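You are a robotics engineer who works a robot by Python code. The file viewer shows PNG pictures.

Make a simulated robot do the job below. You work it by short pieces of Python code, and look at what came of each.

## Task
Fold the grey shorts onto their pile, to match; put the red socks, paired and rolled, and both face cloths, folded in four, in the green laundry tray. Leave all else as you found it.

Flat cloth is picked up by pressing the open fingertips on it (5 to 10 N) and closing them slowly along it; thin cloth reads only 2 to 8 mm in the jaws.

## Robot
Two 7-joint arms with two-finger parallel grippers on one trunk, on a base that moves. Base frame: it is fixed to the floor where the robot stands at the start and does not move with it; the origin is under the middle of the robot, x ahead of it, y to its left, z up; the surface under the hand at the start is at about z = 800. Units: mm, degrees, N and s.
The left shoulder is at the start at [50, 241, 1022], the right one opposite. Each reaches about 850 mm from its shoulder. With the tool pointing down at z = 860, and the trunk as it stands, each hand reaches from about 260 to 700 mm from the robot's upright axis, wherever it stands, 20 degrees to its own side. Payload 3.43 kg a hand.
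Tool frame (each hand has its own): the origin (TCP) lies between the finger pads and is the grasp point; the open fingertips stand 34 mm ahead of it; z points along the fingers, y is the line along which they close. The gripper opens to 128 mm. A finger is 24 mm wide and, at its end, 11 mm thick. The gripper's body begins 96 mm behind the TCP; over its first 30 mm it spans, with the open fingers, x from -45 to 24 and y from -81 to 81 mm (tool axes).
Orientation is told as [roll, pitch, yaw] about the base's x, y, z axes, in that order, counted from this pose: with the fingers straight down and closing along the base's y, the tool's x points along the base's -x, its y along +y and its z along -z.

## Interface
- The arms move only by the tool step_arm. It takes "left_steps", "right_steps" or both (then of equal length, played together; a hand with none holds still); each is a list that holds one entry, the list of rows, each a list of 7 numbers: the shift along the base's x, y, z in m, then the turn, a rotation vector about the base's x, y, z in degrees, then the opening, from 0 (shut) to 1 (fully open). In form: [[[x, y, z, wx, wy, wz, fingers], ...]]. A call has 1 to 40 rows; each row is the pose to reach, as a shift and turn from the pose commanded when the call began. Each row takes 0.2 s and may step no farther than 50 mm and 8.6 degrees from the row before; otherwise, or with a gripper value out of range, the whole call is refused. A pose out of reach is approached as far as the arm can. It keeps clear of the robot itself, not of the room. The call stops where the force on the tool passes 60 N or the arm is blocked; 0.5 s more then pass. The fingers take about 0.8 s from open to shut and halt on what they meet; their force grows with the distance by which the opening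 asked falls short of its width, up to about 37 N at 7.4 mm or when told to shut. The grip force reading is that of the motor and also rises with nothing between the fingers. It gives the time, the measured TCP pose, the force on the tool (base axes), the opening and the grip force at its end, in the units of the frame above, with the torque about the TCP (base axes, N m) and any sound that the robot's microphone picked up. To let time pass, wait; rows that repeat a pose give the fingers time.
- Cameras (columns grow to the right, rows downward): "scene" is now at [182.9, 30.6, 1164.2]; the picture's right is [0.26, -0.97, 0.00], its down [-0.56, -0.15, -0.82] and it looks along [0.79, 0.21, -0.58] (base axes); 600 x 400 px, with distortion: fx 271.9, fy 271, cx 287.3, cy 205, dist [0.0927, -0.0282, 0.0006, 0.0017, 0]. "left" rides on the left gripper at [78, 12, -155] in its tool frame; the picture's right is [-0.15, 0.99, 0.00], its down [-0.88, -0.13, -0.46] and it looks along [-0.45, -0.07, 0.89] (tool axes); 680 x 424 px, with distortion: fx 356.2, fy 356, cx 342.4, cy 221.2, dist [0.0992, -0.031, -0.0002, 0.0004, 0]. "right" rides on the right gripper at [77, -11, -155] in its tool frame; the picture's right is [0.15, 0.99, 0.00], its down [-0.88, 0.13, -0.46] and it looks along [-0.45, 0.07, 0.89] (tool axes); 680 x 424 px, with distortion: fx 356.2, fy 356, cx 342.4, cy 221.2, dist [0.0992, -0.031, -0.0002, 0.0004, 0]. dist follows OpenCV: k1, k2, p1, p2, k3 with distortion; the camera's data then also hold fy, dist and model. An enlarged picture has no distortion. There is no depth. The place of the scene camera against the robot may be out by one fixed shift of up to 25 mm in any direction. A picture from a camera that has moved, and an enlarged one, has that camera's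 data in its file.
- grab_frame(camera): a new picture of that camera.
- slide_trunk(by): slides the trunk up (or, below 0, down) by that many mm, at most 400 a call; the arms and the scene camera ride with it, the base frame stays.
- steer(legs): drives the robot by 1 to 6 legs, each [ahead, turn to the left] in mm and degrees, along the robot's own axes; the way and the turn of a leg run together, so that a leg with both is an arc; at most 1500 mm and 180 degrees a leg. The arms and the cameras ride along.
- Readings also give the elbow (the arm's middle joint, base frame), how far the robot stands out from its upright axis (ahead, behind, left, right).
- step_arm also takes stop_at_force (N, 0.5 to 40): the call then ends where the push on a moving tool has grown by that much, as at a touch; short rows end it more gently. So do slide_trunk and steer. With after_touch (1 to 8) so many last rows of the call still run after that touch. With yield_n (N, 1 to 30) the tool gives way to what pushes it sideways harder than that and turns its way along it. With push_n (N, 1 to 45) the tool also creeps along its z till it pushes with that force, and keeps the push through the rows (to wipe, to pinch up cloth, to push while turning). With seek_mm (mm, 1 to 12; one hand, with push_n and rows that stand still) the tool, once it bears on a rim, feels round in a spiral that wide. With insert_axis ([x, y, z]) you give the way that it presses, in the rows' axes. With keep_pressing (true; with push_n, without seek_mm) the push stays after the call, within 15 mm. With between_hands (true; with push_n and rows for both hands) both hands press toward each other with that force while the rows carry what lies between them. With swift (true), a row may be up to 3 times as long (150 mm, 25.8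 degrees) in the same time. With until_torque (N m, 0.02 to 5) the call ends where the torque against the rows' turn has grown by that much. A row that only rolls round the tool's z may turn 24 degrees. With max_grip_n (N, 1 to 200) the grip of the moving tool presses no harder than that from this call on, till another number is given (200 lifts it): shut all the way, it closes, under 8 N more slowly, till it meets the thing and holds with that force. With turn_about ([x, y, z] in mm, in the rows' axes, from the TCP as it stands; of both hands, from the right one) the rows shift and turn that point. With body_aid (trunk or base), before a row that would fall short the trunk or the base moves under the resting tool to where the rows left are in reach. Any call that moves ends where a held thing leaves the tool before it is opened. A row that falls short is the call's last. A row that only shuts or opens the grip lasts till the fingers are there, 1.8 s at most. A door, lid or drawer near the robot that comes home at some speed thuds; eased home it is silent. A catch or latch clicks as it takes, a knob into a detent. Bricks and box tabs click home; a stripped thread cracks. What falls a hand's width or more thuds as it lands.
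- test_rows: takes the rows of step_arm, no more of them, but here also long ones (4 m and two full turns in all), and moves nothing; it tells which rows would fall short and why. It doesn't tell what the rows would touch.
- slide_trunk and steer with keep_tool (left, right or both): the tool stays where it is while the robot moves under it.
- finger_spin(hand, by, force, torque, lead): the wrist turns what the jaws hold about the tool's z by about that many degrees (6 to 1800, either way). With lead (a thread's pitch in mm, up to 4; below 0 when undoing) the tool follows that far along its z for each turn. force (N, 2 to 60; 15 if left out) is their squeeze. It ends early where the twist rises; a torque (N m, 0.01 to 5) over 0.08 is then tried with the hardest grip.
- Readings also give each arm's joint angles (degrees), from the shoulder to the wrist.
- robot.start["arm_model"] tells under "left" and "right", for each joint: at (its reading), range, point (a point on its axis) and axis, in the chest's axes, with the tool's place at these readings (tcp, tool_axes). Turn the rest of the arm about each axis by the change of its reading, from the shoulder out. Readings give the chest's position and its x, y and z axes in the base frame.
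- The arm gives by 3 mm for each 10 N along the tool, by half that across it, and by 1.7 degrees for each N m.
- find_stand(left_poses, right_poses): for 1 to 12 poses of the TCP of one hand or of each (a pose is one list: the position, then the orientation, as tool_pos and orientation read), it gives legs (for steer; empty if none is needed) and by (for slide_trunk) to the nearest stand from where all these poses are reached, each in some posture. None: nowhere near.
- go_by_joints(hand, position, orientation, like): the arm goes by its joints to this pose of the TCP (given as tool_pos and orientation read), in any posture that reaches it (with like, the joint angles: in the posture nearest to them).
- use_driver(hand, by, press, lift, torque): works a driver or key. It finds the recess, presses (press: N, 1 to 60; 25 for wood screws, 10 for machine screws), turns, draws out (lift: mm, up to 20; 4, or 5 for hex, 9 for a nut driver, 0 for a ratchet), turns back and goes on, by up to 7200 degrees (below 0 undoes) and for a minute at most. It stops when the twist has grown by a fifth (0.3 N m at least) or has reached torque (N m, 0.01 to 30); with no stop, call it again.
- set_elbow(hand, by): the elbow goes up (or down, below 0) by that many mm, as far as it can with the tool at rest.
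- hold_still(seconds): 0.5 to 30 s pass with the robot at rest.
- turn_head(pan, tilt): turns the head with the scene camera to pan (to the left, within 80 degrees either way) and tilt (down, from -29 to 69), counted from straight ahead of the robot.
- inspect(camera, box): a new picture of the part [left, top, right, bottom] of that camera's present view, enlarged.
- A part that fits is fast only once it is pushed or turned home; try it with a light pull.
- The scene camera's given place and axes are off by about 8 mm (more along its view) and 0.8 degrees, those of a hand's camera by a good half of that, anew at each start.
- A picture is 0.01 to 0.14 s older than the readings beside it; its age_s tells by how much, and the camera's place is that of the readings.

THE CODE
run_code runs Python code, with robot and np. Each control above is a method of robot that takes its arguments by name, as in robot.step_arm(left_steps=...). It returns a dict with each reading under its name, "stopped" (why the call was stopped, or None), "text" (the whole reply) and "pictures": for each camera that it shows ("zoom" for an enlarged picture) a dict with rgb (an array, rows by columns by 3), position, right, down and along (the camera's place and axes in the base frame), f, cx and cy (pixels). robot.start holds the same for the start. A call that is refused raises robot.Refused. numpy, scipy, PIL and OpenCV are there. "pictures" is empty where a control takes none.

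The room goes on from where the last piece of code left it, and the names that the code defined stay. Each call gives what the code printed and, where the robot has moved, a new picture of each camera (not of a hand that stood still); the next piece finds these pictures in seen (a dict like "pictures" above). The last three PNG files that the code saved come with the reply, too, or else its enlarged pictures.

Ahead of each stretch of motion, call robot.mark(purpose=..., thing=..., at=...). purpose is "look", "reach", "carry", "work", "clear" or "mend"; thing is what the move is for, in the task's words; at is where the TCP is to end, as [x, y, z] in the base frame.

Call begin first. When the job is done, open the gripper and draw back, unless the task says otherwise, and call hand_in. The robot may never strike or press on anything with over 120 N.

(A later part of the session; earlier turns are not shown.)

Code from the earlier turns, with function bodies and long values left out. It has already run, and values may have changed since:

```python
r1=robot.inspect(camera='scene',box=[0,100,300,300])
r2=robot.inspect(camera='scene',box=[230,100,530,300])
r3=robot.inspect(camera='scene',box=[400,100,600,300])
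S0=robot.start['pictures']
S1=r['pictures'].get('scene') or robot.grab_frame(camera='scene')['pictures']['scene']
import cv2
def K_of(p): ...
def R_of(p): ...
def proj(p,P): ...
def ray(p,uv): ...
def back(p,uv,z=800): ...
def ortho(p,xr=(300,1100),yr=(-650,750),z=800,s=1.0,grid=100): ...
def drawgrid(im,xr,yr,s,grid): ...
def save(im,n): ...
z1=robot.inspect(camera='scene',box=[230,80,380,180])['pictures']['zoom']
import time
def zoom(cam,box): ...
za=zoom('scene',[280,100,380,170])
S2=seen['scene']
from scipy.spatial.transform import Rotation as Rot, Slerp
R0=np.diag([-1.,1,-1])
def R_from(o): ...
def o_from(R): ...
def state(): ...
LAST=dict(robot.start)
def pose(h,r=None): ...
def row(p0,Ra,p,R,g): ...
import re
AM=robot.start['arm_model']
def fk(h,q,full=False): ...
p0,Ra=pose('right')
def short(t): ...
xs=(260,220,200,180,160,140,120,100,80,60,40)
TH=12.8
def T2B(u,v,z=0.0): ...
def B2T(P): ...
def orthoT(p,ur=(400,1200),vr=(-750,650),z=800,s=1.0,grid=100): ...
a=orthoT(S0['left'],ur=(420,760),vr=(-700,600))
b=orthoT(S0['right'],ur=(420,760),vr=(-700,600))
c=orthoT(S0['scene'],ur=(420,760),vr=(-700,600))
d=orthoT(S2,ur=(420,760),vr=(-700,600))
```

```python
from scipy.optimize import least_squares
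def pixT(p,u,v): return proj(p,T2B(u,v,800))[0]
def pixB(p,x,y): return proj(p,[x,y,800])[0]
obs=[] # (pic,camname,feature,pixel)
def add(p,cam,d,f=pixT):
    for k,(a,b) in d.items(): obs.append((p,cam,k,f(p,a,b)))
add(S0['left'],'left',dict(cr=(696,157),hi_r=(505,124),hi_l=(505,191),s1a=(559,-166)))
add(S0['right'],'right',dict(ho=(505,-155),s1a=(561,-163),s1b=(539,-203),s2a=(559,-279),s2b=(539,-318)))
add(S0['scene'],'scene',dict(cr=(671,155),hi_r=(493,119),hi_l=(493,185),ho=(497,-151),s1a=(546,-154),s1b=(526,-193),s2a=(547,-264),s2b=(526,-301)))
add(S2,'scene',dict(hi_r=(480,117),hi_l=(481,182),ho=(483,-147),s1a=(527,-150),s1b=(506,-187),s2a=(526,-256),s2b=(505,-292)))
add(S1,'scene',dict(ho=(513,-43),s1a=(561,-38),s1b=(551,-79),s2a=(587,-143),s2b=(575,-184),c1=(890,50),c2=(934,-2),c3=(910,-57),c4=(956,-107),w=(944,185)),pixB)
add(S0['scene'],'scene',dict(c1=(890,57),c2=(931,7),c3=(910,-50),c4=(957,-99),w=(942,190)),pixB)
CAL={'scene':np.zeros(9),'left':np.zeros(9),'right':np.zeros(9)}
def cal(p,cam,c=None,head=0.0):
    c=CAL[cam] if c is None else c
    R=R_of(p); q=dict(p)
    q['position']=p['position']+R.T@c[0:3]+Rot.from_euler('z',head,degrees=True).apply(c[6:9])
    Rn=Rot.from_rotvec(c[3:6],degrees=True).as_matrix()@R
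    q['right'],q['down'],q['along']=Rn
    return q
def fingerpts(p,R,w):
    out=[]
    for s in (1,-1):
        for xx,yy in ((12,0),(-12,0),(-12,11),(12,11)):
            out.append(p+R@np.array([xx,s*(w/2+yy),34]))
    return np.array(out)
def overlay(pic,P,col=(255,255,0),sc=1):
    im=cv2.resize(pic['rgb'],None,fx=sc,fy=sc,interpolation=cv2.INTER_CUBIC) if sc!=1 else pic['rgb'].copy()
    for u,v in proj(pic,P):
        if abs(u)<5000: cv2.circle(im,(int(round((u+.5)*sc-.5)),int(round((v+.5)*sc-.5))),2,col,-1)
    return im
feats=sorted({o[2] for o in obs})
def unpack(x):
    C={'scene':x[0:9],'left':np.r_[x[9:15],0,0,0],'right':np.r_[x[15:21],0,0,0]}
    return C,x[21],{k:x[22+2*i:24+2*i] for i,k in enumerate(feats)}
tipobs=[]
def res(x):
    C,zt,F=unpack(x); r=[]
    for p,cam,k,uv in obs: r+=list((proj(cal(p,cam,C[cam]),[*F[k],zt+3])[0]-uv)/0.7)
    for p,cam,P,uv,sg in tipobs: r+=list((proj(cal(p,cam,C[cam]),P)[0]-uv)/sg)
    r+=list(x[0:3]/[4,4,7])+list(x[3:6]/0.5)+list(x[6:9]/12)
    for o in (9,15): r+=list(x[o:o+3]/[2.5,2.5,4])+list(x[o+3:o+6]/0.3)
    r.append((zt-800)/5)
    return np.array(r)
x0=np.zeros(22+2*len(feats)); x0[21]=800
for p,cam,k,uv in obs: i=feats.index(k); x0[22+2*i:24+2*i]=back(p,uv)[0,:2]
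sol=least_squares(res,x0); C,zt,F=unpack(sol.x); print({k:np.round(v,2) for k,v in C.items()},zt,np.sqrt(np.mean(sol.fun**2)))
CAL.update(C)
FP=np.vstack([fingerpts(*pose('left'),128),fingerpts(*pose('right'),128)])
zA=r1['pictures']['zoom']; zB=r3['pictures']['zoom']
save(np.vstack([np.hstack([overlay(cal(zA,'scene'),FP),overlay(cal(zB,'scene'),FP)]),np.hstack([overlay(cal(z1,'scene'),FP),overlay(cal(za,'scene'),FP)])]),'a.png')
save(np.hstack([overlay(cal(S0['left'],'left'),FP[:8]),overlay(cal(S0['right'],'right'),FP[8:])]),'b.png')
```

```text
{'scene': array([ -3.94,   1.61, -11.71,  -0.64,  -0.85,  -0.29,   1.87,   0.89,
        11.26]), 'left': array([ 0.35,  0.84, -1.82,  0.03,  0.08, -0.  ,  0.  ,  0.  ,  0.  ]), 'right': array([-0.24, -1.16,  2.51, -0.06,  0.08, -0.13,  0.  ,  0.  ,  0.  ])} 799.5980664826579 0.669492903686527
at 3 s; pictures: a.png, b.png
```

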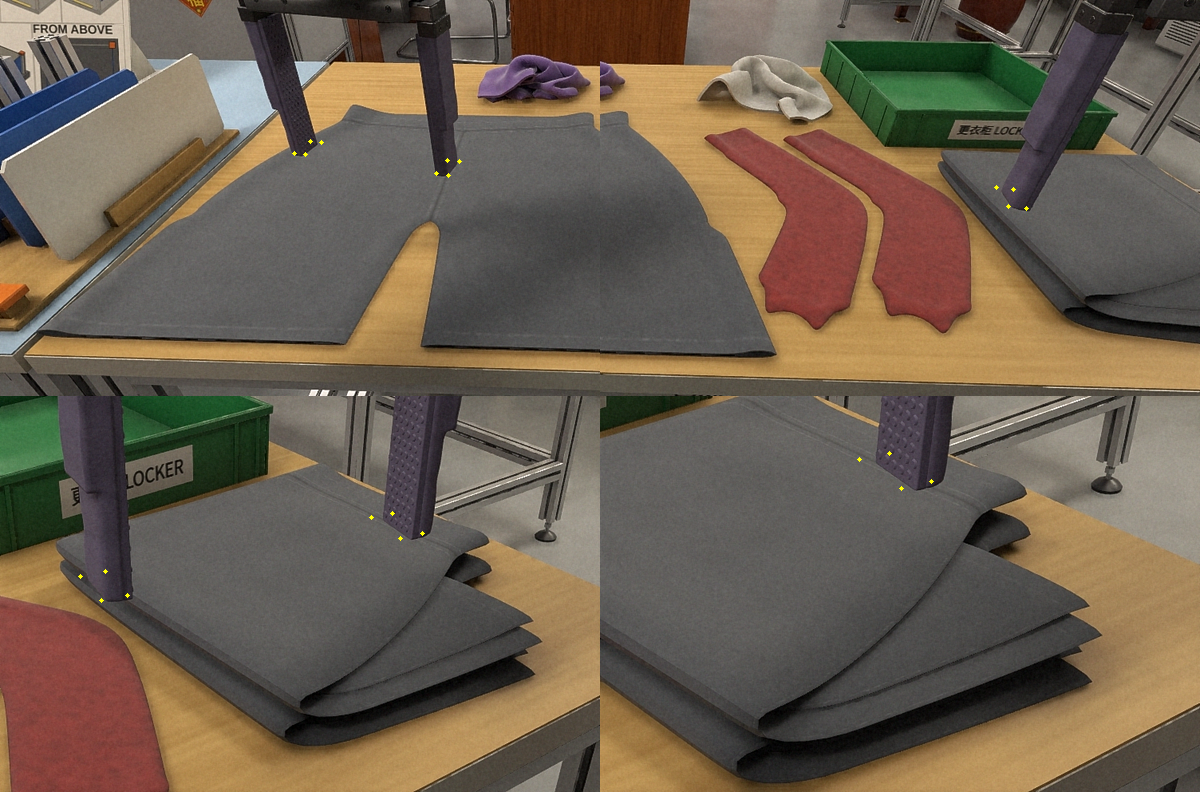

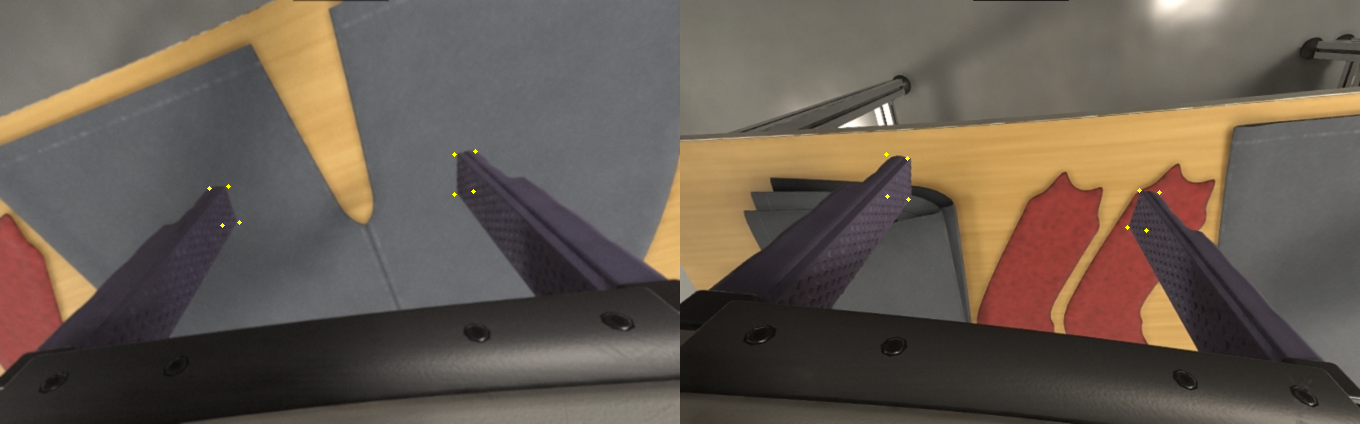

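```python
pl,Rl=pose('left'); pr,Rr=pose('right')
tc=lambda p,R,s:p+R@np.array([0,s*69.5,34])
tipobs=[(zA,'scene',tc(pl,Rl,1),np.array([304,150]),2),(zA,'scene',tc(pl,Rl,-1),np.array([445,169]),2),(zB,'scene',tc(pr,Rr,1),np.array([421,202]),2.5),
 (z1,'scene',tc(pr,Rr,1),np.array([110,196]),3),(z1,'scene',tc(pr,Rr,-1),np.array([409,135]),3),(za,'scene',tc(pr,Rr,-1),np.array([312,81]),4)]
ti=lambda p,R,s:p+R@np.array([0,s*64,34])
tipobs+=[(S0['left'],'left',ti(pl,Rl,-1),np.array([231,203]),1.5),(S0['left'],'left',ti(pl,Rl,1),np.array([457,173]),1.5),(S0['right'],'right',ti(pr,Rr,-1),np.array([231,177]),1.5),(S0['right'],'right',ti(pr,Rr,1),np.array([454,209.5]),1.5)]
sol=least_squares(res,sol.x); C,zt,F=unpack(sol.x); print({k:np.round(v,2) for k,v in C.items()},zt,np.sqrt(np.mean(sol.fun**2)))
CAL.update(C)
print({k:np.round(B2T(np.r_[v,0])[:2]) for k,v in F.items()})
def comp(pics,**k):
    out=None
    for p in pics:
        im=orthoT(p,grid=0,**k)
        if out is None: out=im
        else:
            m=cv2.erode((im.sum(2)>0).astype(np.uint8),np.ones((5,5)))>0; out[m]=im[m]
    return out
ur=(420,1300);vr=(-800,700)
im=comp([cal(S1,'scene'),cal(S0['scene'],'scene'),cal(zA,'scene'),cal(zB,'scene'),cal(r2['pictures']['zoom'],'scene')],ur=ur,vr=vr,z=802)
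save(drawgrid(im,ur,vr,1,100),'a.png')
ur=(450,1050);vr=(-800,-300)
ims=[drawgrid(comp([cal(S1,'scene'),cal(z1,'scene')],ur=ur,vr=vr,z=z,s=1.4),ur,vr,1.4,50) for z in (800,835)]
save(np.hstack(ims),'b.png')
```

```text
{'scene': array([ -5.78,   2.21, -11.57,  -0.53,  -0.91,  -0.27,   8.03,   0.65,
        11.87]), 'left': array([0.81, 0.82, 1.73, 0.25, 0.24, 0.18, 0.  , 0.  , 0.  ]), 'right': array([-1.76, -1.7 ,  0.96,  0.44, -0.16, -0.3 ,  0.  ,  0.  ,  0.  ])} 801.021924012488 0.7859760463882122
{'c1': array([ 918., -158.]), 'c2': array([ 950., -221.]), 'c3': array([ 913., -273.]), 'c4': array([ 950., -336.]), 'cr': array([696., 156.]), 'hi_l': array([508., 190.]), 'hi_r': array([508., 123.]), 'ho': array([ 507., -158.]), 's1a': array([ 561., -165.]), 's1b': array([ 539., -205.]), 's2a': array([ 560., -280.]), 's2b': array([ 539., -319.]), 'w': array([1004.,  -34.])}
at 3 s; pictures: a.png, b.png
```

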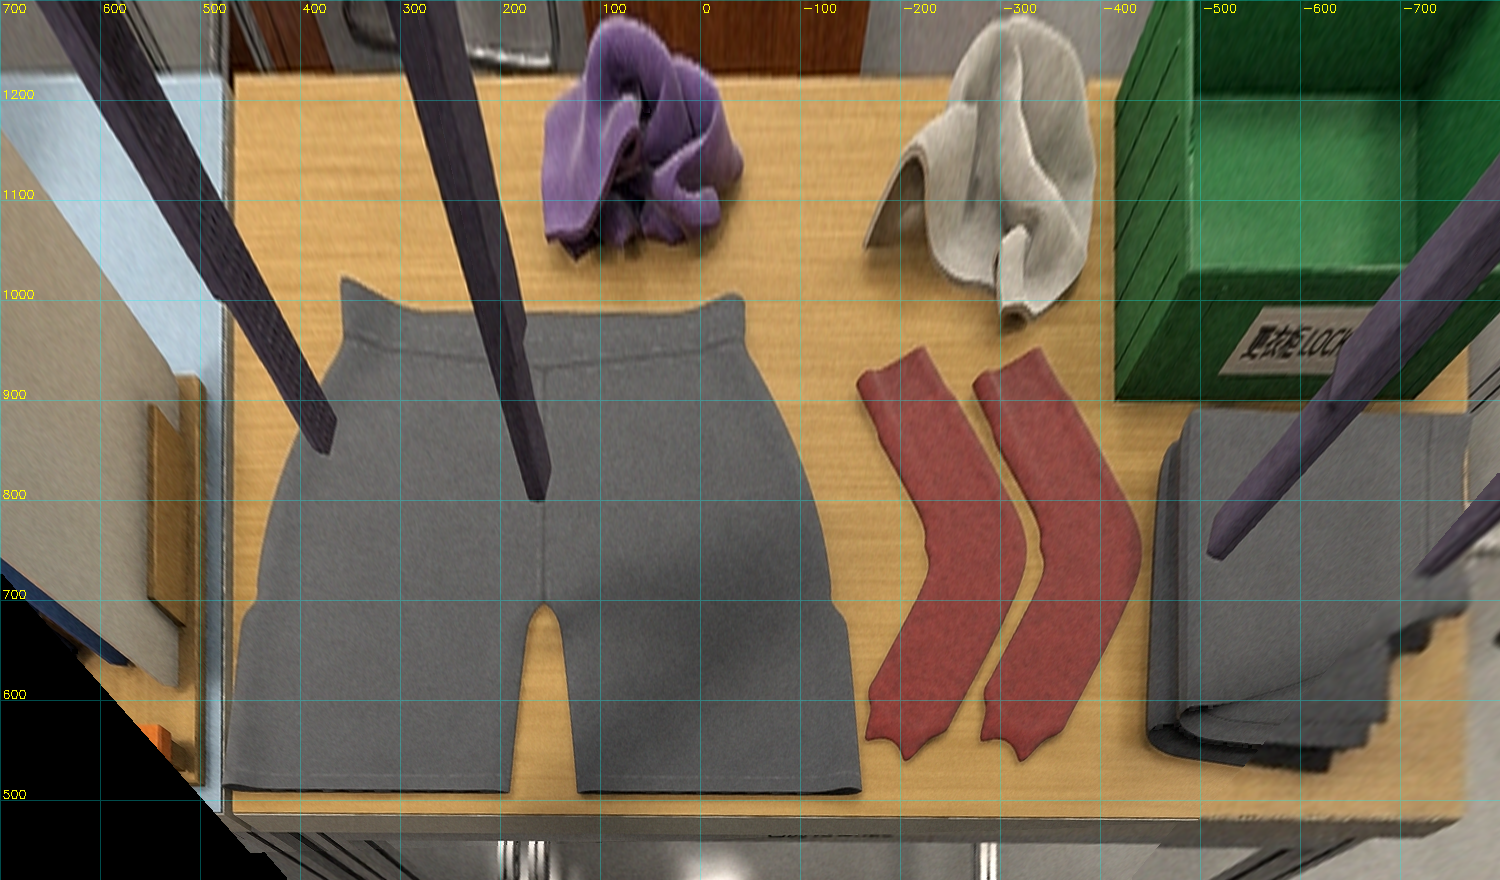

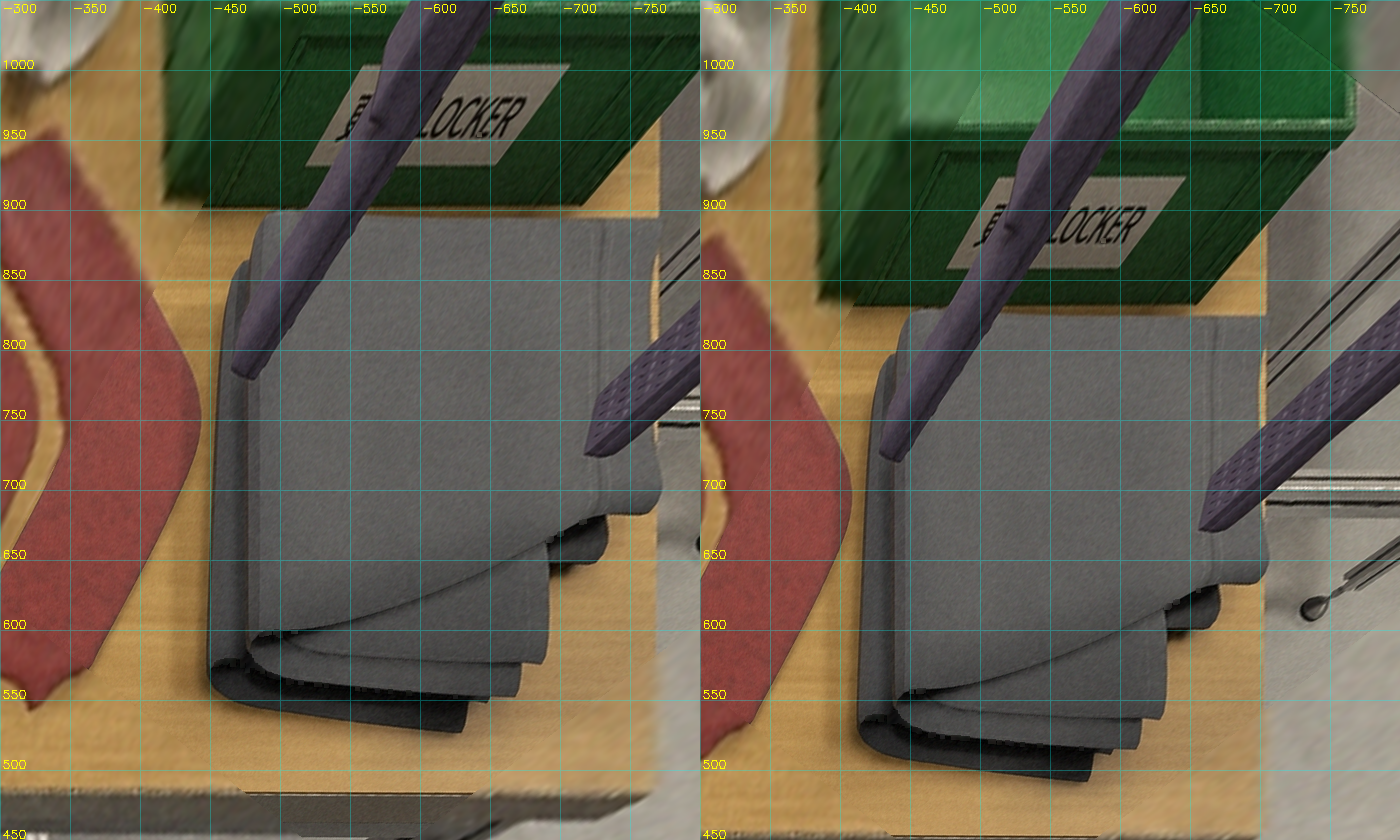

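```python
def probe(start,end,R,n=12,pre=None):
    start=np.array(start,float); end=np.array(end,float)
    pts=[start+(end-start)*t for t in np.linspace(0,1,n)]
    pre=pre or []
    rows=[row(p0,Ra,p,R,0.0) for p in pre+pts]
    t=robot.test_rows(right_steps=[rows]); s=short(t['text'])
    if isinstance(s,tuple):
        i=int(s[0])-1-len(pre); d=(start-end)/np.linalg.norm(start-end)
        return (i,np.round(pts[max(i,0)]+d*float(s[2])),s[1])
    return s[:40]
R=R_from([0,0,0])
pre=[[400,-400,700],[200,-450,450]]
for z in (500,400,350,300,260,230):
    print(z,'side',probe([50,-440,z],[50,-200,z],R,pre=pre))
    print(z,'side150',probe([170,-420,z],[170,-100,z],R,pre=pre))
    print(z,'front',probe([330,-160,z],[100,-160,z],R,pre=[[400,-300,700],[350,-200,450]]))
```

```text
500 side (0, array([  50., -470.,  500.]), 'joint 3, 5 at its end (1 is at the shoulder)')
500 side150 (5, array([ 170., -299.,  500.]), "the arm would meet the robot's body")
500 front (7, array([ 208., -160.,  500.]), "the arm would meet the robot's body")
400 side (4, array([  50., -357.,  400.]), "the arm would meet the robot's body")
400 side150 (4, array([ 170., -311.,  400.]), "the arm would meet the robot's body")
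400 front (3, array([ 283., -160.,  400.]), "the arm would meet the robot's body")
350 side (4, array([  50., -364.,  350.]), "the arm would meet the robot's body")
350 side150 (4, array([ 170., -319.,  350.]), "the arm would meet the robot's body")
350 front (3, array([ 287., -160.,  350.]), "the arm would meet the robot's body")
300 side (4, array([  50., -364.,  300.]), "the arm would meet the robot's body")
300 side150 (4, array([ 170., -319.,  300.]), "the arm would meet the robot's body")
300 front (2, array([ 292., -160.,  300.]), "the arm would meet the robot's body")
260 side (4, array([  50., -364.,  260.]), "the arm would meet the robot's body")
260 side150 (4, array([ 170., -319.,  260.]), "the arm would meet the robot's body")
260 front (2, array([ 292., -160.,  260.]), "the arm would meet the robot's body")
230 side (4, array([  50., -364.,  230.]), "the arm would meet the robot's body")
230 side150 (4, array([ 170., -319.,  230.]), "the arm would meet the robot's body")
230 front (0, array([ 350., -160.,  230.]), 'the arm is stretched')
at 3 s; pictures: scene
```

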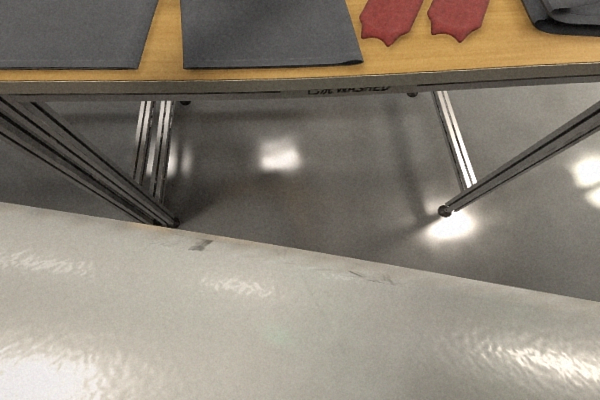

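```python
def RzT(a): return Rot.from_euler('z',a,degrees=True).as_matrix()
def ori(az,tilt,yaz=None,flip=False):
    """table-frame tool rotation. fingers lean toward azimuth az by tilt. closing axis: as near as possible to horizontal azimuth yaz (tool +y); default az+90 (camera beneath), flip -> camera on top"""
    a,t=np.radians(az),np.radians(tilt)
    z=np.array([np.sin(t)*np.cos(a),np.sin(t)*np.sin(a),-np.cos(t)])
    if yaz is None: yaz=az+90
    y=np.array([np.cos(np.radians(yaz)),np.sin(np.radians(yaz)),0]); y=y-z*(y@z); y/=np.linalg.norm(y)
    if flip: y=-y
    return np.c_[np.cross(y,z),y,z]
RT=RzT(TH)
Z={h:fk(h,[0]*7,True) for h in ('left','right')}
def ik_all(h,p,R,sw=np.arange(-180,180,5)):
    """p,R in chest frame; returns list of (q,elbow,wrist,swivel)"""
    s=1 if h=='left' else -1
    S=np.array([50,s*241.2,0]); W=p-R[:,2]*236
    d=np.linalg.norm(W-S); l1=np.hypot(310,20); l2=np.hypot(300,20)
    if d>=l1+l2-0.5: return []
    ang=np.pi-np.arccos((l1*l1+l2*l2-d*d)/(2*l1*l2))
    q4=ang+np.arctan2(20,310)+np.arctan2(20,300)
    A=Z[h][3]; rot=lambda i,q:Rot.from_rotvec(np.round(A[i])*q).as_matrix()
    E0=np.array([20,0,-310.]); W0=E0+rot(3,q4)@np.array([-20,0,-300.])
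    n=(W-S)/d; n0=W0/np.linalg.norm(W0); e0=E0-n0*(E0@n0); r=np.linalg.norm(e0); e0/=r
    ref=np.array([0,0,-1.]); ref=ref-n*(ref@n); ref/=np.linalg.norm(ref)+1e-9
    out=[]
    rng=np.array(AM[h]['range'])
    for w in sw:
        e=Rot.from_rotvec(n*np.radians(w)*s).apply(ref)
        R3=np.c_[n,e,np.cross(n,e)]@np.c_[n0,e0,np.cross(n0,e0)].T
        a,b,c=Rot.from_matrix(R3).as_euler('YXZ',degrees=True)
        for (a1,b1,c1) in ((a,b,c),(a+180,180-b,c+180)):
            q123=np.array([-a1,s*b1,s*c1])
            Rw=(R3@rot(3,q4)).T@R@R0.T
            e5,e6,e7=Rot.from_matrix(Rw).as_euler('ZYZ',degrees=True)
            for (f5,f6,f7) in ((e5,e6,e7),(e5+180,-e6,e7+180)):
                q=np.r_[q123,np.degrees(q4),s*f5,-f6,s*f7]; q=(q+180)%360-180
                m=np.min(np.minimum(q-rng[:,0],rng[:,1]-q))
                if m>0: out.append((q,S+R3@E0,W,w,m))
    return out
def toChest(pT,RT_,stand):
    u,v,hd,tz=stand; Rb=RzT(hd)
    return Rb.T@(np.asarray(pT,float)-np.array([u,v,1022.4+tz])),Rb.T@RT_
import warnings; warnings.filterwarnings('ignore')
for h in ('left','right'):
    p,R=pose(h); L=ik_all(h,p-np.array([-0.9,-0.2,1022.4]),R)
    b=min(L,key=lambda o:np.abs(o[0]-AM[h]['at']).max()); print(h,np.round(b[0]),b[3],AM[h]['at'])
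def show(h,pT,R,stand,lab=''):
    L=[o for o in ik_all(h,*toChest(pT,R,stand),sw=np.arange(-30,170,10)) if o[0][5]>0 or True]
    if not L: print(lab,h,'none'); return
    for sg in (1,-1):
        LL=[o for o in L if np.sign(o[0][5])==sg]
        if LL:
            b=max(LL,key=lambda o:o[4]); print(lab,h,'sw',min(o[3] for o in LL),max(o[3] for o in LL),'best',b[3],np.round(b[0]),'m',round(b[4]),'elb',np.round(b[1]))
stand=(285,150,0,60)
for fl in (False,True):
    print('flip',fl)
    show('right',[955,338,825],ori(15,50,flip=fl),stand,'Ws')
    show('right',[955,170,990],ori(10,50,flip=fl),stand,'Wm')
    show('right',[955,10,840],ori(0,40,flip=fl),stand,'We')
    show('left',[545,433,834],ori(0,0,flip=fl),stand,'Hs')
    show('left',[545,170,1080],ori(-60,20,90,flip=fl),stand,'Hm')
    show('left',[545,-90,840],ori(-90,25,90,flip=fl),stand,'He')
```

```text
left [ 119.   37. -105.   65.  -71.  102. -153.] 100 [119.16, 37.04, -105.96, 65.48, -70.07, 101.59, -152.71]
right [ 124.   27. -113.   59.  -61.  101. -152.] 110 [123.44, 27.29, -111.35, 58.9, -62.37, 101.24, -151.3]
flip False
Ws right none
Wm right sw 40 160 best 90 [  95.   11.  -87.   77. -129.   69. -117.] m 34 elb [ 357. -278.   30.]
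Wm right sw 10 160 best 90 [ 95.  11. -87.  77.  51. -69.  63.] m 34 elb [ 357. -278.   30.]
We right sw 40 140 best 100 [  91.   28. -103.   83. -126.   59. -110.] m 38 elb [ 333. -369.    1.]
We right sw -20 140 best 90 [ 84.  29. -92.  83.  49. -64.  65.] m 51 elb [ 330. -372.  -32.]
Hs left none
Hm left sw 70 150 best 90 [112.  25. -59. 125. -65.  95. -72.] m 19 elb [314. 356. 116.]
Hm left sw 70 150 best 90 [112.  25. -59. 125. 115. -95. 108.] m 19 elb [314. 356. 116.]
He left sw 30 130 best 80 [  80.  -14.  -88.   96. -108.   72.  -69.] m 9 elb [342. 148. -52.]
He left sw 30 130 best 80 [ 80. -14. -88.  96.  72. -72. 111.] m 9 elb [342. 148. -52.]
flip True
Ws right none
Wm right sw 40 160 best 90 [  95.   11.  -87.   77. -129.   69.   63.] m 34 elb [ 357. -278.   30.]
Wm right sw 10 160 best 90 [  95.   11.  -87.   77.   51.  -69. -117.] m 34 elb [ 357. -278.   30.]
We right sw -20 140 best 100 [  91.   28. -103.   83. -126.   59.   70.] m 38 elb [ 333. -369.    1.]
We right sw 0 140 best 90 [  84.   29.  -92.   83.   49.  -64. -115.] m 51 elb [ 330. -372.  -32.]
Hs left none
Hm left sw 70 150 best 90 [112.  25. -59. 125. -65.  95. 108.] m 19 elb [314. 356. 116.]
Hm left sw 70 150 best 90 [112.  25. -59. 125. 115. -95. -72.] m 19 elb [314. 356. 116.]
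He left sw 30 130 best 80 [  80.  -14.  -88.   96. -108.   72.  111.] m 9 elb [342. 148. -52.]
He left sw 30 130 best 80 [ 80. -14. -88.  96.  72. -72. -69.] m 9 elb [342. 148. -52.]
at 3 s; pictures: none, as the robot has not moved
```

```python
def segdist(a,b,c,d,n=8):
    t=np.linspace(0,1,n)[:,None]; P=a+(b-a)*t; e=d-c; L=e@e+1e-9
    s=np.clip((P-c)@e/L,0,1)[:,None]; return np.linalg.norm(P-(c+e*s),axis=1).min()
def caps(h,sol,p,R):
    q,E,W=sol[:3]; S=np.array([50,241.2*(1 if h=='left' else -1),0]); x,y,z=R.T
    g=p-z*118
    return [(S,E,55),(E,W,48),(W,g,45),(g-y*55-x*10,g+y*55-x*10,35),(g,p+z*25,18),(p-z*170+x*40,p-z*170+x*78,28)]
def clear2(A,B): return min(segdist(a[0],a[1],b[0],b[1])-a[2]-b[2] for a in A for b in B)
def clearbody(A):
    m=1e9
    for a in A[1:]:
        P=a[0]+(a[1]-a[0])*np.linspace(0,1,6)[:,None]
        d=np.maximum(np.abs(P-np.array([10,0,-90]))-np.array([125,185,160]),0)
        m=min(m,np.linalg.norm(d,axis=1).min()-a[2],np.linalg.norm(P-np.array([80,0,140]),axis=1).min()-110-a[2])
    return m
SW=np.arange(40,141,20)
def best(h,pT,Rs,stand,sg=1):
    bb=None
    for R in Rs:
        p,Rc=toChest(pT,R,stand)
        for o in ik_all(h,p,Rc,sw=SW):
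            if o[0][5]*sg>0:
                m=min(o[4],o[0][3]-12)
                if bb is None or m>bb[0]: bb=(m,o,p,Rc,R)
    return bb
import itertools
t0=time.time(); out=[]
for ur_,vr_,hd,tz in itertools.product((260,285,305),(0,50,100,140),(0,8,16,24),(60,130)):
    if 484-ur_<100*np.cos(np.radians(hd))+210*np.sin(np.radians(abs(hd)))+45: continue
    st=(ur_,vr_,hd,tz)
    a=best('right',[955,338,823],[ori(az,52,flip=True) for az in (20,30)],st)
    if a is None: continue
    b=best('left',[565,433,834],[ori(0,0)],st)
    if b is None: continue
    c=best('right',[955,10,840],[ori(0,t,flip=True) for t in (40,)],st)
    d=best('left',[565,-90,845],[ori(-90,t,90) for t in (20,)],st)
    e=best('left',[565,170,1070],[ori(0,0),ori(-90,15,90)],st)
    if c is None or d is None or e is None: continue
    cl=clear2(caps('right',c[1],c[2],c[3]),caps('left',d[1],d[2],d[3]))
    out.append((st,[round(x[0]) for x in (a,b,c,d,e)],round(cl),round(clearbody(caps('left',d[1],d[2],d[3]))),round(clearbody(caps('left',e[1],e[2],e[3])))))
for o in sorted(out,key=lambda o:-min(o[1])): print(o)
print(time.time()-t0)
```

```text
((260, 0, 24, 60), [12, 17, 34, 11, 33], 83, 31, 100)
((260, 50, 16, 60), [10, 27, 35, 10, 31], 72, 33, 69)
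((285, 100, 8, 60), [12, 11, 35, 8, 29], 61, 19, 23)
((305, 100, 8, 130), [11, 9, 26, 8, 24], 90, -1, -8)
((260, 100, 8, 60), [7, 16, 37, 8, 30], 61, 43, 42)
((285, 100, 8, 130), [7, 13, 28, 9, 27], 92, 19, 8)
((305, 100, 8, 60), [15, 7, 34, 7, 26], 61, -1, -18)
((260, 50, 24, 130), [22, 27, 25, 3, 36], 98, 11, 73)
((260, 50, 24, 60), [27, 26, 33, 2, 35], 64, 11, 65)
((285, 140, 0, 60), [7, 2, 38, 8, 26], 52, 39, 5)
((260, 100, 16, 130), [19, 25, 27, 1, 34], 84, 19, 28)
((260, 140, 8, 60), [18, 14, 38, 1, 34], 51, 40, 23)
((260, 140, 8, 130), [14, 16, 30, 1, 34], 73, 40, 20)
((285, 140, 0, 130), [1, 5, 31, 9, 26], 75, 39, -2)
((285, 140, 8, 60), [20, 9, 35, 1, 32], 51, 15, 0)
((285, 140, 8, 130), [17, 11, 27, 1, 32], 73, 15, -3)
((305, 140, 0, 130), [6, 1, 29, 8, 23], 77, 19, -19)
((305, 140, 8, 130), [18, 7, 25, 1, 29], 69, -4, -21)
((260, 100, 16, 60), [23, 23, 35, 0, 35], 57, 19, 38)
((305, 140, 8, 60), [22, 5, 34, 0, 29], 45, -4, -17)
0.3767390251159668
at 3 s; pictures: none, as the robot has not moved
```

```python
from scipy.interpolate import CubicSpline, PchipInterpolator
from scipy.spatial.transform import RotationSpline
G={'left':1.0,'right':1.0}
def upd(r):
    for k,v in r.items():
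        if k not in ('pictures','text'): LAST[k]=v
    return r
def heading(): return LAST['robot x, y, heading'][2]
def standT():
    x,y,hd=LAST['robot x, y, heading']; u,v,_=B2T([x,y,0]); return (u,v,hd-TH,LAST['chest position'][2]-1022.4)
def poseT(h):
    p,R=pose(h); return B2T(p),RT.T@R
def rep(r=None):
    s='t=%.1f stand=%s'%(LAST['time'],np.round(standT(),1))
    if r is not None and r.get('stopped'): s+=' STOPPED: %s'%r['stopped']
    print(s)
    for h in ('left','right'):
        p,R=poseT(h); z=R[:,2]; y=R[:,1]
        print(' ',h,'tcp',np.round(p,1),'tip',np.round(p+34*z,1),'tilt %.0f az %.0f yaz %.0f'%(np.degrees(np.arccos(np.clip(-z[2],-1,1))),np.degrees(np.arctan2(z[1],z[0])),np.degrees(np.arctan2(y[1],y[0]))),'F',np.round(RT.T@np.array(LAST[h+'_wrist_force']),1),'w',LAST[h+'_gripper_width'],'gf',LAST[h+'_gripper_force'],'q',np.round(LAST[h+'_joint angles']).astype(int).tolist())
    if r is not None:
        known=('time','left_','right_','trunk travel','robot x','stands out','chest','head pan')
        ex=[l for l in r['text'].split('\n') if l.strip() and not l.startswith(known)]
        if ex: print('  TEXT:',ex)
def dense(wps,n=400):
    """wps: list of (p,R,g). smooth path, parameter = waypoint index"""
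    t=np.arange(len(wps)); P=np.array([w[0] for w in wps],float); tt=np.linspace(0,len(wps)-1,n)
    if len(wps)==2: Pd=P[0]+(P[1]-P[0])*tt[:,None]
    else: Pd=PchipInterpolator(t,P)(tt)
    Rd=Slerp(t,Rot.from_matrix([w[1] for w in wps]))(tt)
    gd=np.interp(tt,t,[w[2] for w in wps])
    return Pd,Rd,gd
def plan(paths,v=35,w=7.5,ease=True,starts=None,nmin=1,dg=0.25):
    """paths: {hand:[(pT,RT,g),...]} same count of waypoints for both. returns {hand:[(p,R,g)]} sampled rows in table frame"""
    D={}
    for h,wp in paths.items():
        s=starts[h] if starts else (*poseT(h),G[h]); D[h]=dense([s]+list(wp),1500)
    c=0
    for h,(P,Rr,g) in D.items():
        c=np.maximum(c,np.maximum.reduce([np.linalg.norm(np.diff(P,axis=0),axis=1)/v,np.degrees((Rr[1:]*Rr[:-1].inv()).magnitude())/w,np.abs(np.diff(g))/dg]))
    s=np.r_[0,np.cumsum(c+1e-9)]; T=s[-1]
    if ease and T>2.5:
        n=max(nmin,int(np.ceil(T+1.2))); wts=np.ones(n); wts[0]=0.5; wts[-1]=0.35; wts[-2]=0.8 if n>3 else 1
        while wts.sum()<T: wts=np.insert(wts,1,1.0)
    else: wts=np.ones(max(nmin,int(np.ceil(T))))
    ss=np.cumsum(wts)/wts.sum()*T; idx=np.clip(np.searchsorted(s,ss),0,len(s)-1); idx[-1]=len(s)-1
    return {h:[(P[i],Rr[i].as_matrix(),g[i]) for i in idx] for h,(P,Rr,g) in D.items()}
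def torows(h,seq,virt=None):
    p0,Ra=pose(h); out=[]
    for p,R,g in seq:
        if virt is not None:
            pc,Rc=toChest(p,R,virt); s=standT(); p=RzT(s[2])@pc+np.array([s[0],s[1],1022.4+s[3]]); R=RzT(s[2])@Rc
        out.append([float(x) for x in row(p0,Ra,RT@np.asarray(p,float),RT@R,np.clip(g,0,1))])
    return out
def test(seqs,virt=None):
    kw={h+'_steps':[torows(h,s,virt)] for h,s in seqs.items()}
    return robot.test_rows(**kw)['text']
PICS={}
def run(seqs,quiet=False,**kw):
    n=len(next(iter(seqs.values()))); r=None
    k=int(np.ceil(n/40)); sz=int(np.ceil(n/k))
    for i in range(0,n,sz):
        a={h+'_steps':[torows(h,s[i:i+sz])] for h,s in seqs.items()}
        r=upd(robot.step_arm(**a,**kw))
        for h,s in seqs.items(): G[h]=float(np.clip(s[min(i+sz,n)-1][2],0,1))
        if r.get('stopped'): break
    if not quiet: rep(r)
    return r
def cam(name): return cal(robot.grab_frame(camera=name)['pictures'][name],name,head=heading())
def zc_(name,box): return cal(zoom(name,box),name,head=heading())
def fromVirt(p,R,virt):
    pc,Rc=toChest(p,R,virt); s=standT(); return RzT(s[2])@pc+np.array([s[0],s[1],1022.4+s[3]]),RzT(s[2])@Rc
def tcp_from_contact(c,R,hw=10.5):
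    """TCP so that the lowest edge of the fingertips is at c"""
    x=R[:,0]; s=0 if abs(x[2])<0.03 else -np.sign(x[2])
    return np.asarray(c,float)-34*R[:,2]-s*hw*x
W=lambda mm:mm/128
STA=(256,20,21,80)
RsR=ori(24,50,flip=True); RsL=ori(0,0)
def arc(phi):
    f=phi/180; s=np.sin(np.radians(phi)); c=np.cos(np.radians(phi))
    RL=ori(-90,22*np.clip((f-0.35)/0.65,0,1),90); RR=ori(24*(1-f),50-10*f,flip=True)
    cl=[565,161+236*c,803+0.86*240*s+14*f]; cr=[972,161+132*c,803+0.86*136*s+14*f]
    return (np.array(cl)-34*RL[:,2],RL,0),(tcp_from_contact(cr,RR),RR,0)
preL=(np.array([565,427,950.]),RsL,W(56)); preR=(tcp_from_contact([964,320,900],RsR)-np.array([25,10,0]),RsR,W(56))
# roll of the right hand, in the virtual stand
pr,Rr=poseT('right'); s=standT()
def toVirt(p,R,virt):
    pc,Rc=toChest(p,R,standT()); return RzT(virt[2])@pc+np.array([virt[0],virt[1],1022.4+virt[3]]),RzT(virt[2])@Rc
vR=toVirt(pr,Rr,STA); vL=toVirt(*poseT('left'),STA); print(vR[0],vL[0])
for sgn in (1,-1):
    wr=[]
    for f in (1/3,2/3):
        base=ori(24,50*f,111+3*f); wr.append((vR[0]+(preR[0]-vR[0])*f,base@RzT(sgn*180*f),1+(W(56)-1)*f))
    wr.append(preR)
    wl=[(vL[0]+(preL[0]-vL[0])*f,RzT(21*(1-f))@RsL,W(56)) for f in (1/3,2/3,1)]
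    A=[arc(p) for p in np.linspace(0,180,13)]
    seq={'left':wl+[(np.array([565,427,835.]),RsL,W(56))]+[a[0] for a in A],'right':wr+[(tcp_from_contact([964,320,801],RsR),RsR,W(56))]+[a[1] for a in A]}
    print(sgn,test(seq,STA))
```

```text
[ 862.24246264   -4.71146487 1084.3       ] [ 661.18725464  493.83508595 1054.5       ]
1 right hand would fall short: row 7 (row 7: the arm is stretched; short by 25.0 mm and 274.0 degrees; another posture of the arm reaches the last pose; with body_aid the robot looks for a place from which the rows are in reach)
-1 right hand would fall short: row 1, 2, 3, 7 (row 1: joint 7 at its end (1 is at the shoulder); short by 55.0 mm and 30.0 degrees; another posture of the arm reaches the last pose; with body_aid the robot looks for a place from which the rows are in reach)
at 3 s; pictures: scene
```

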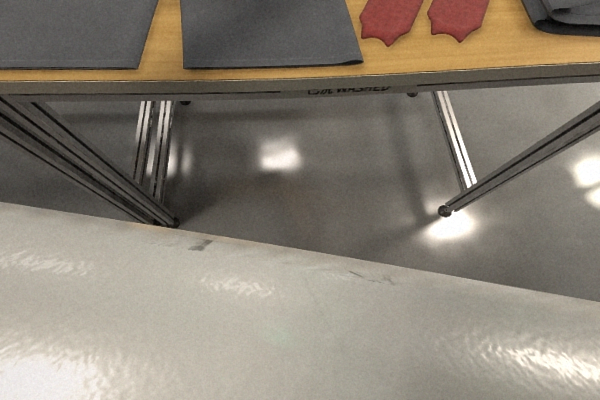

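```python
_tr=torows
def torows(h,seq,virt=None):
    rows=_tr(h,seq,virt); prev=np.zeros(3)
    for r in rows:
        w=np.array(r[3:6]); n=np.linalg.norm(w)
        if n>1e-6:
            c=[w*(1+k*360/n) for k in (0,-1,1)]; w=min(c,key=lambda a:np.linalg.norm(a-prev))
        r[3:6]=[float(x) for x in w]; prev=w
    return rows
wr=[]
for f in (1/3,2/3):
    base=ori(24,50*f,111+3*f); wr.append((vR[0]+(preR[0]-vR[0])*f,base@RzT(180*f),1+(W(56)-1)*f))
wr.append(preR)
seq={'left':wl+[(np.array([565,427,835.]),RsL,W(56))]+[a[0] for a in A],'right':wr+[(tcp_from_contact([964,320,801],RsR),RsR,W(56))]+[a[1] for a in A]}
print(test(seq,STA))
for i in (2,3,4,7,10,13,16):
    for h in seq: show(h,seq[h][i][0],seq[h][i][1],STA,str(i))
```

```text
every row is in reach
2 left sw 70 130 best 100 [ 117.   55. -109.  107.  -74.   89. -152.] m 20 elb [224. 484.  83.]
2 left sw 70 130 best 100 [ 117.   55. -109.  107.  106.  -89.   28.] m 26 elb [224. 484.  83.]
2 right sw 50 150 best 90 [  88.    0.  -91.   57. -136.   62.   66.] m 23 elb [ 360. -224.  -11.]
2 right sw 10 150 best 90 [  88.    0.  -91.   57.   44.  -62. -114.] m 23 elb [ 360. -224.  -11.]
3 left sw 60 140 best 100 [  99.   56. -108.  109.  -88.   79. -149.] m 23 elb [236. 488.  25.]
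3 left sw 60 140 best 100 [  99.   56. -108.  109.   92.  -79.   31.] m 35 elb [236. 488.  25.]
3 right sw 0 140 best 80 [  76.   -8.  -86.   37. -146.   49.   61.] m 15 elb [ 345. -180.  -74.]
3 right sw 0 140 best 80 [  76.   -8.  -86.   37.   34.  -49. -119.] m 15 elb [ 345. -180.  -74.]
4 left sw 60 130 best 100 [  99.   53. -107.  112.  -88.   79. -144.] m 28 elb [248. 479.  26.]
4 left sw 60 130 best 100 [  99.   53. -107.  112.   92.  -79.   36.] m 32 elb [248. 479.  26.]
4 right sw 0 140 best 90 [  79.   -1.  -95.   46. -140.   49.   66.] m 22 elb [ 354. -217.  -60.]
4 right sw 0 140 best 80 [  75.   -1.  -86.   46.   33.  -51. -118.] m 22 elb [ 350. -217.  -77.]
7 left sw 80 140 best 110 [ 127.   42. -112.  112.  -63.   84. -138.] m 31 elb [247. 436. 141.]
7 left sw 80 140 best 110 [ 127.   42. -112.  112.  117.  -84.   42.] m 31 elb [247. 436. 141.]
7 right sw 0 150 best 90 [  88.    6.  -91.   58. -134.   63.   66.] m 29 elb [ 360. -252.  -12.]
7 right sw 0 150 best 90 [  88.    6.  -91.   58.   46.  -63. -114.] m 29 elb [ 360. -252.  -12.]
10 left sw 80 160 best 120 [ 133.   21. -102.  105.  -48.   81. -123.] m 34 elb [271. 334. 197.]
10 left sw 80 150 best 120 [ 133.   21. -102.  105.  132.  -81.   57.] m 32 elb [271. 334. 197.]
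10 right sw -10 150 best 100 [  99.   20.  -99.   75. -123.   68.   73.] m 41 elb [ 346. -327.   41.]
10 right sw -10 150 best 100 [  99.   20.  -99.   75.   57.  -68. -107.] m 43 elb [ 346. -327.   41.]
13 left sw 60 160 best 110 [ 116.    0.  -90.  100.  -62.   72. -103.] m 23 elb [330. 223. 134.]
13 left sw 60 150 best 110 [116.   0. -90. 100. 118. -72.  77.] m 23 elb [330. 223. 134.]
13 right sw -20 140 best 100 [  98.   33. -102.   86. -124.   70.   78.] m 40 elb [ 320. -391.   34.]
13 right sw -10 140 best 100 [  98.   33. -102.   86.   56.  -70. -102.] m 45 elb [ 320. -391.   34.]
16 left sw 20 150 best 80 [ 79.  -6. -88. 100. -98.  73. -96.] m 17 elb [351. 189. -56.]
16 left sw 20 150 best 80 [ 79.  -6. -88. 100.  82. -73.  84.] m 17 elb [351. 189. -56.]
16 right sw -20 140 best 100 [  90.   35. -103.   85. -130.   68.   84.] m 34 elb [ 316. -402.   -4.]
16 right sw -20 140 best 100 [  90.   35. -103.   85.   50.  -68.  -96.] m 44 elb [ 316. -402.   -4.]
at 3 s; pictures: scene
```

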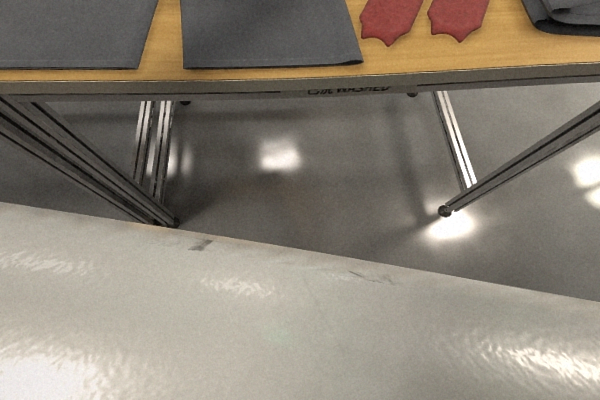

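```python
robot.mark(purpose='reach',thing='grey shorts, left side seam',at=[float(x) for x in RT@preL[0]])
r=upd(robot.slide_trunk(by=80))
pa={'left':[(*fromVirt(p,R,STA),g) for p,R,g in wl],'right':[(*fromVirt(p,R,STA),g) for p,R,g in wr]}
sq=plan(pa,v=35,w=8.2); print(len(sq['left']),test(sq))
r=run(sq)
r=upd(robot.steer(legs=[[260,34]])); rep(r)
r=upd(robot.turn_head(pan=-3,tilt=45))
```

```text
24 every row is in reach
t=9.9 stand=[ -0.9   0.  -12.9  80.2]
  left tcp [482.3 164.8 950.9] tip [482.4 164.9 916.9] tilt 0 az 29 yaz 56 F [ 0.5 -0.8 -0.5] w 56.0 gf 0.1 q [115, 55, -106, 108, -75, 90, -151]
  right tcp [ 708.3 -136.5  930.9] tip [ 733.9 -141.1  909.1] tilt 50 az -10 yaz -100 F [-0.7 -0.5 -0.7] w 57.0 gf 0.0 q [106, -5, -125, 58, -109, 46, 79]
  TEXT: ["left joints allow a turn about the tool's z of: [20.0, -330.0]", "right joints allow a turn about the tool's z of: [100.0, -250.0]"]
t=12.1 stand=[259.2  18.1  20.6  80.2]
  left tcp [572.4 420.3 951. ] tip [572.5 420.3 917. ] tilt 0 az -46 yaz 89 F [ 0.7  0.  -0.3] w 56.0 gf 0.1 q [115, 56, -106, 107, -75, 91, -151]
  right tcp [927.2 291.4 931.3] tip [951.  301.8 909.4] tilt 50 az 24 yaz -66 F [-0.2 -0.9 -0.2] w 57.0 gf 0.0 q [106, -5, -125, 58, -108, 46, 78]
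at 13 s; pictures: scene, right, left
```

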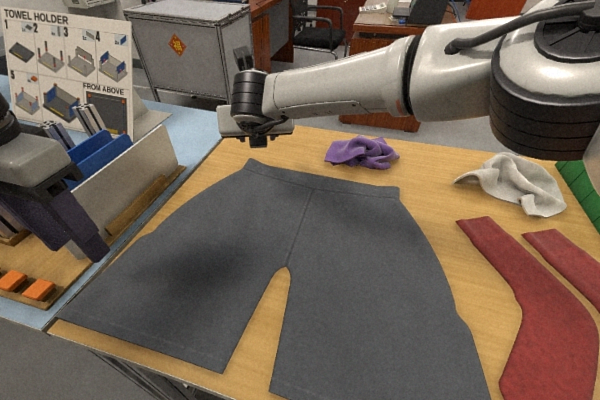

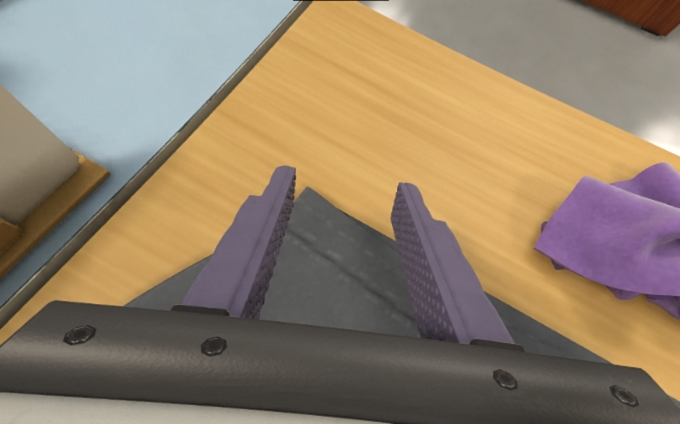

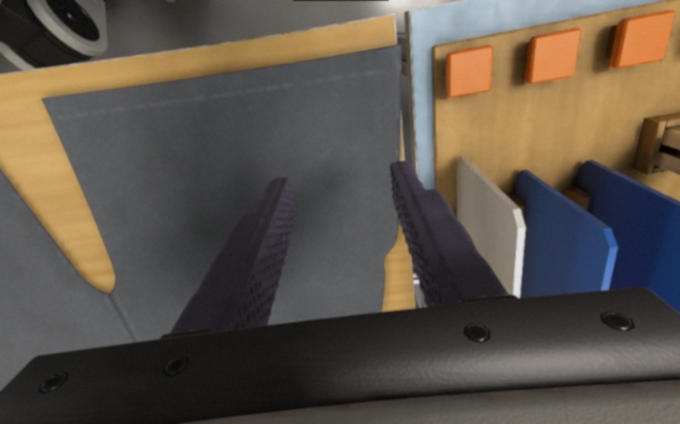

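```python
def sc(n): return cal(seen[n],n,head=heading())
P1={n:sc(n) for n in seen if n in CAL}
a=orthoT(P1['left'],ur=(460,760),vr=(200,560),z=803,s=2,grid=50); b=orthoT(P1['right'],ur=(900,1200),vr=(100,460),z=803,s=2,grid=50)
save(np.hstack([a,b]),'a.png')
save(orthoT(P1['scene'],ur=(420,1300),vr=(-600,700),z=803),'b.png')
zp=zc_('scene',[310,120,410,187]); zw=zc_('scene',[450,140,580,227]); zp2=zc_('right',[500,130,680,340])
save(np.hstack([zp['rgb'],zw['rgb'][:zp['rgb'].shape[0]]]) if zw['rgb'].shape[0]>=zp['rgb'].shape[0] else zp['rgb'],'c.png')
```

```text
at 13 s; pictures: a.png, b.png, c.png
```

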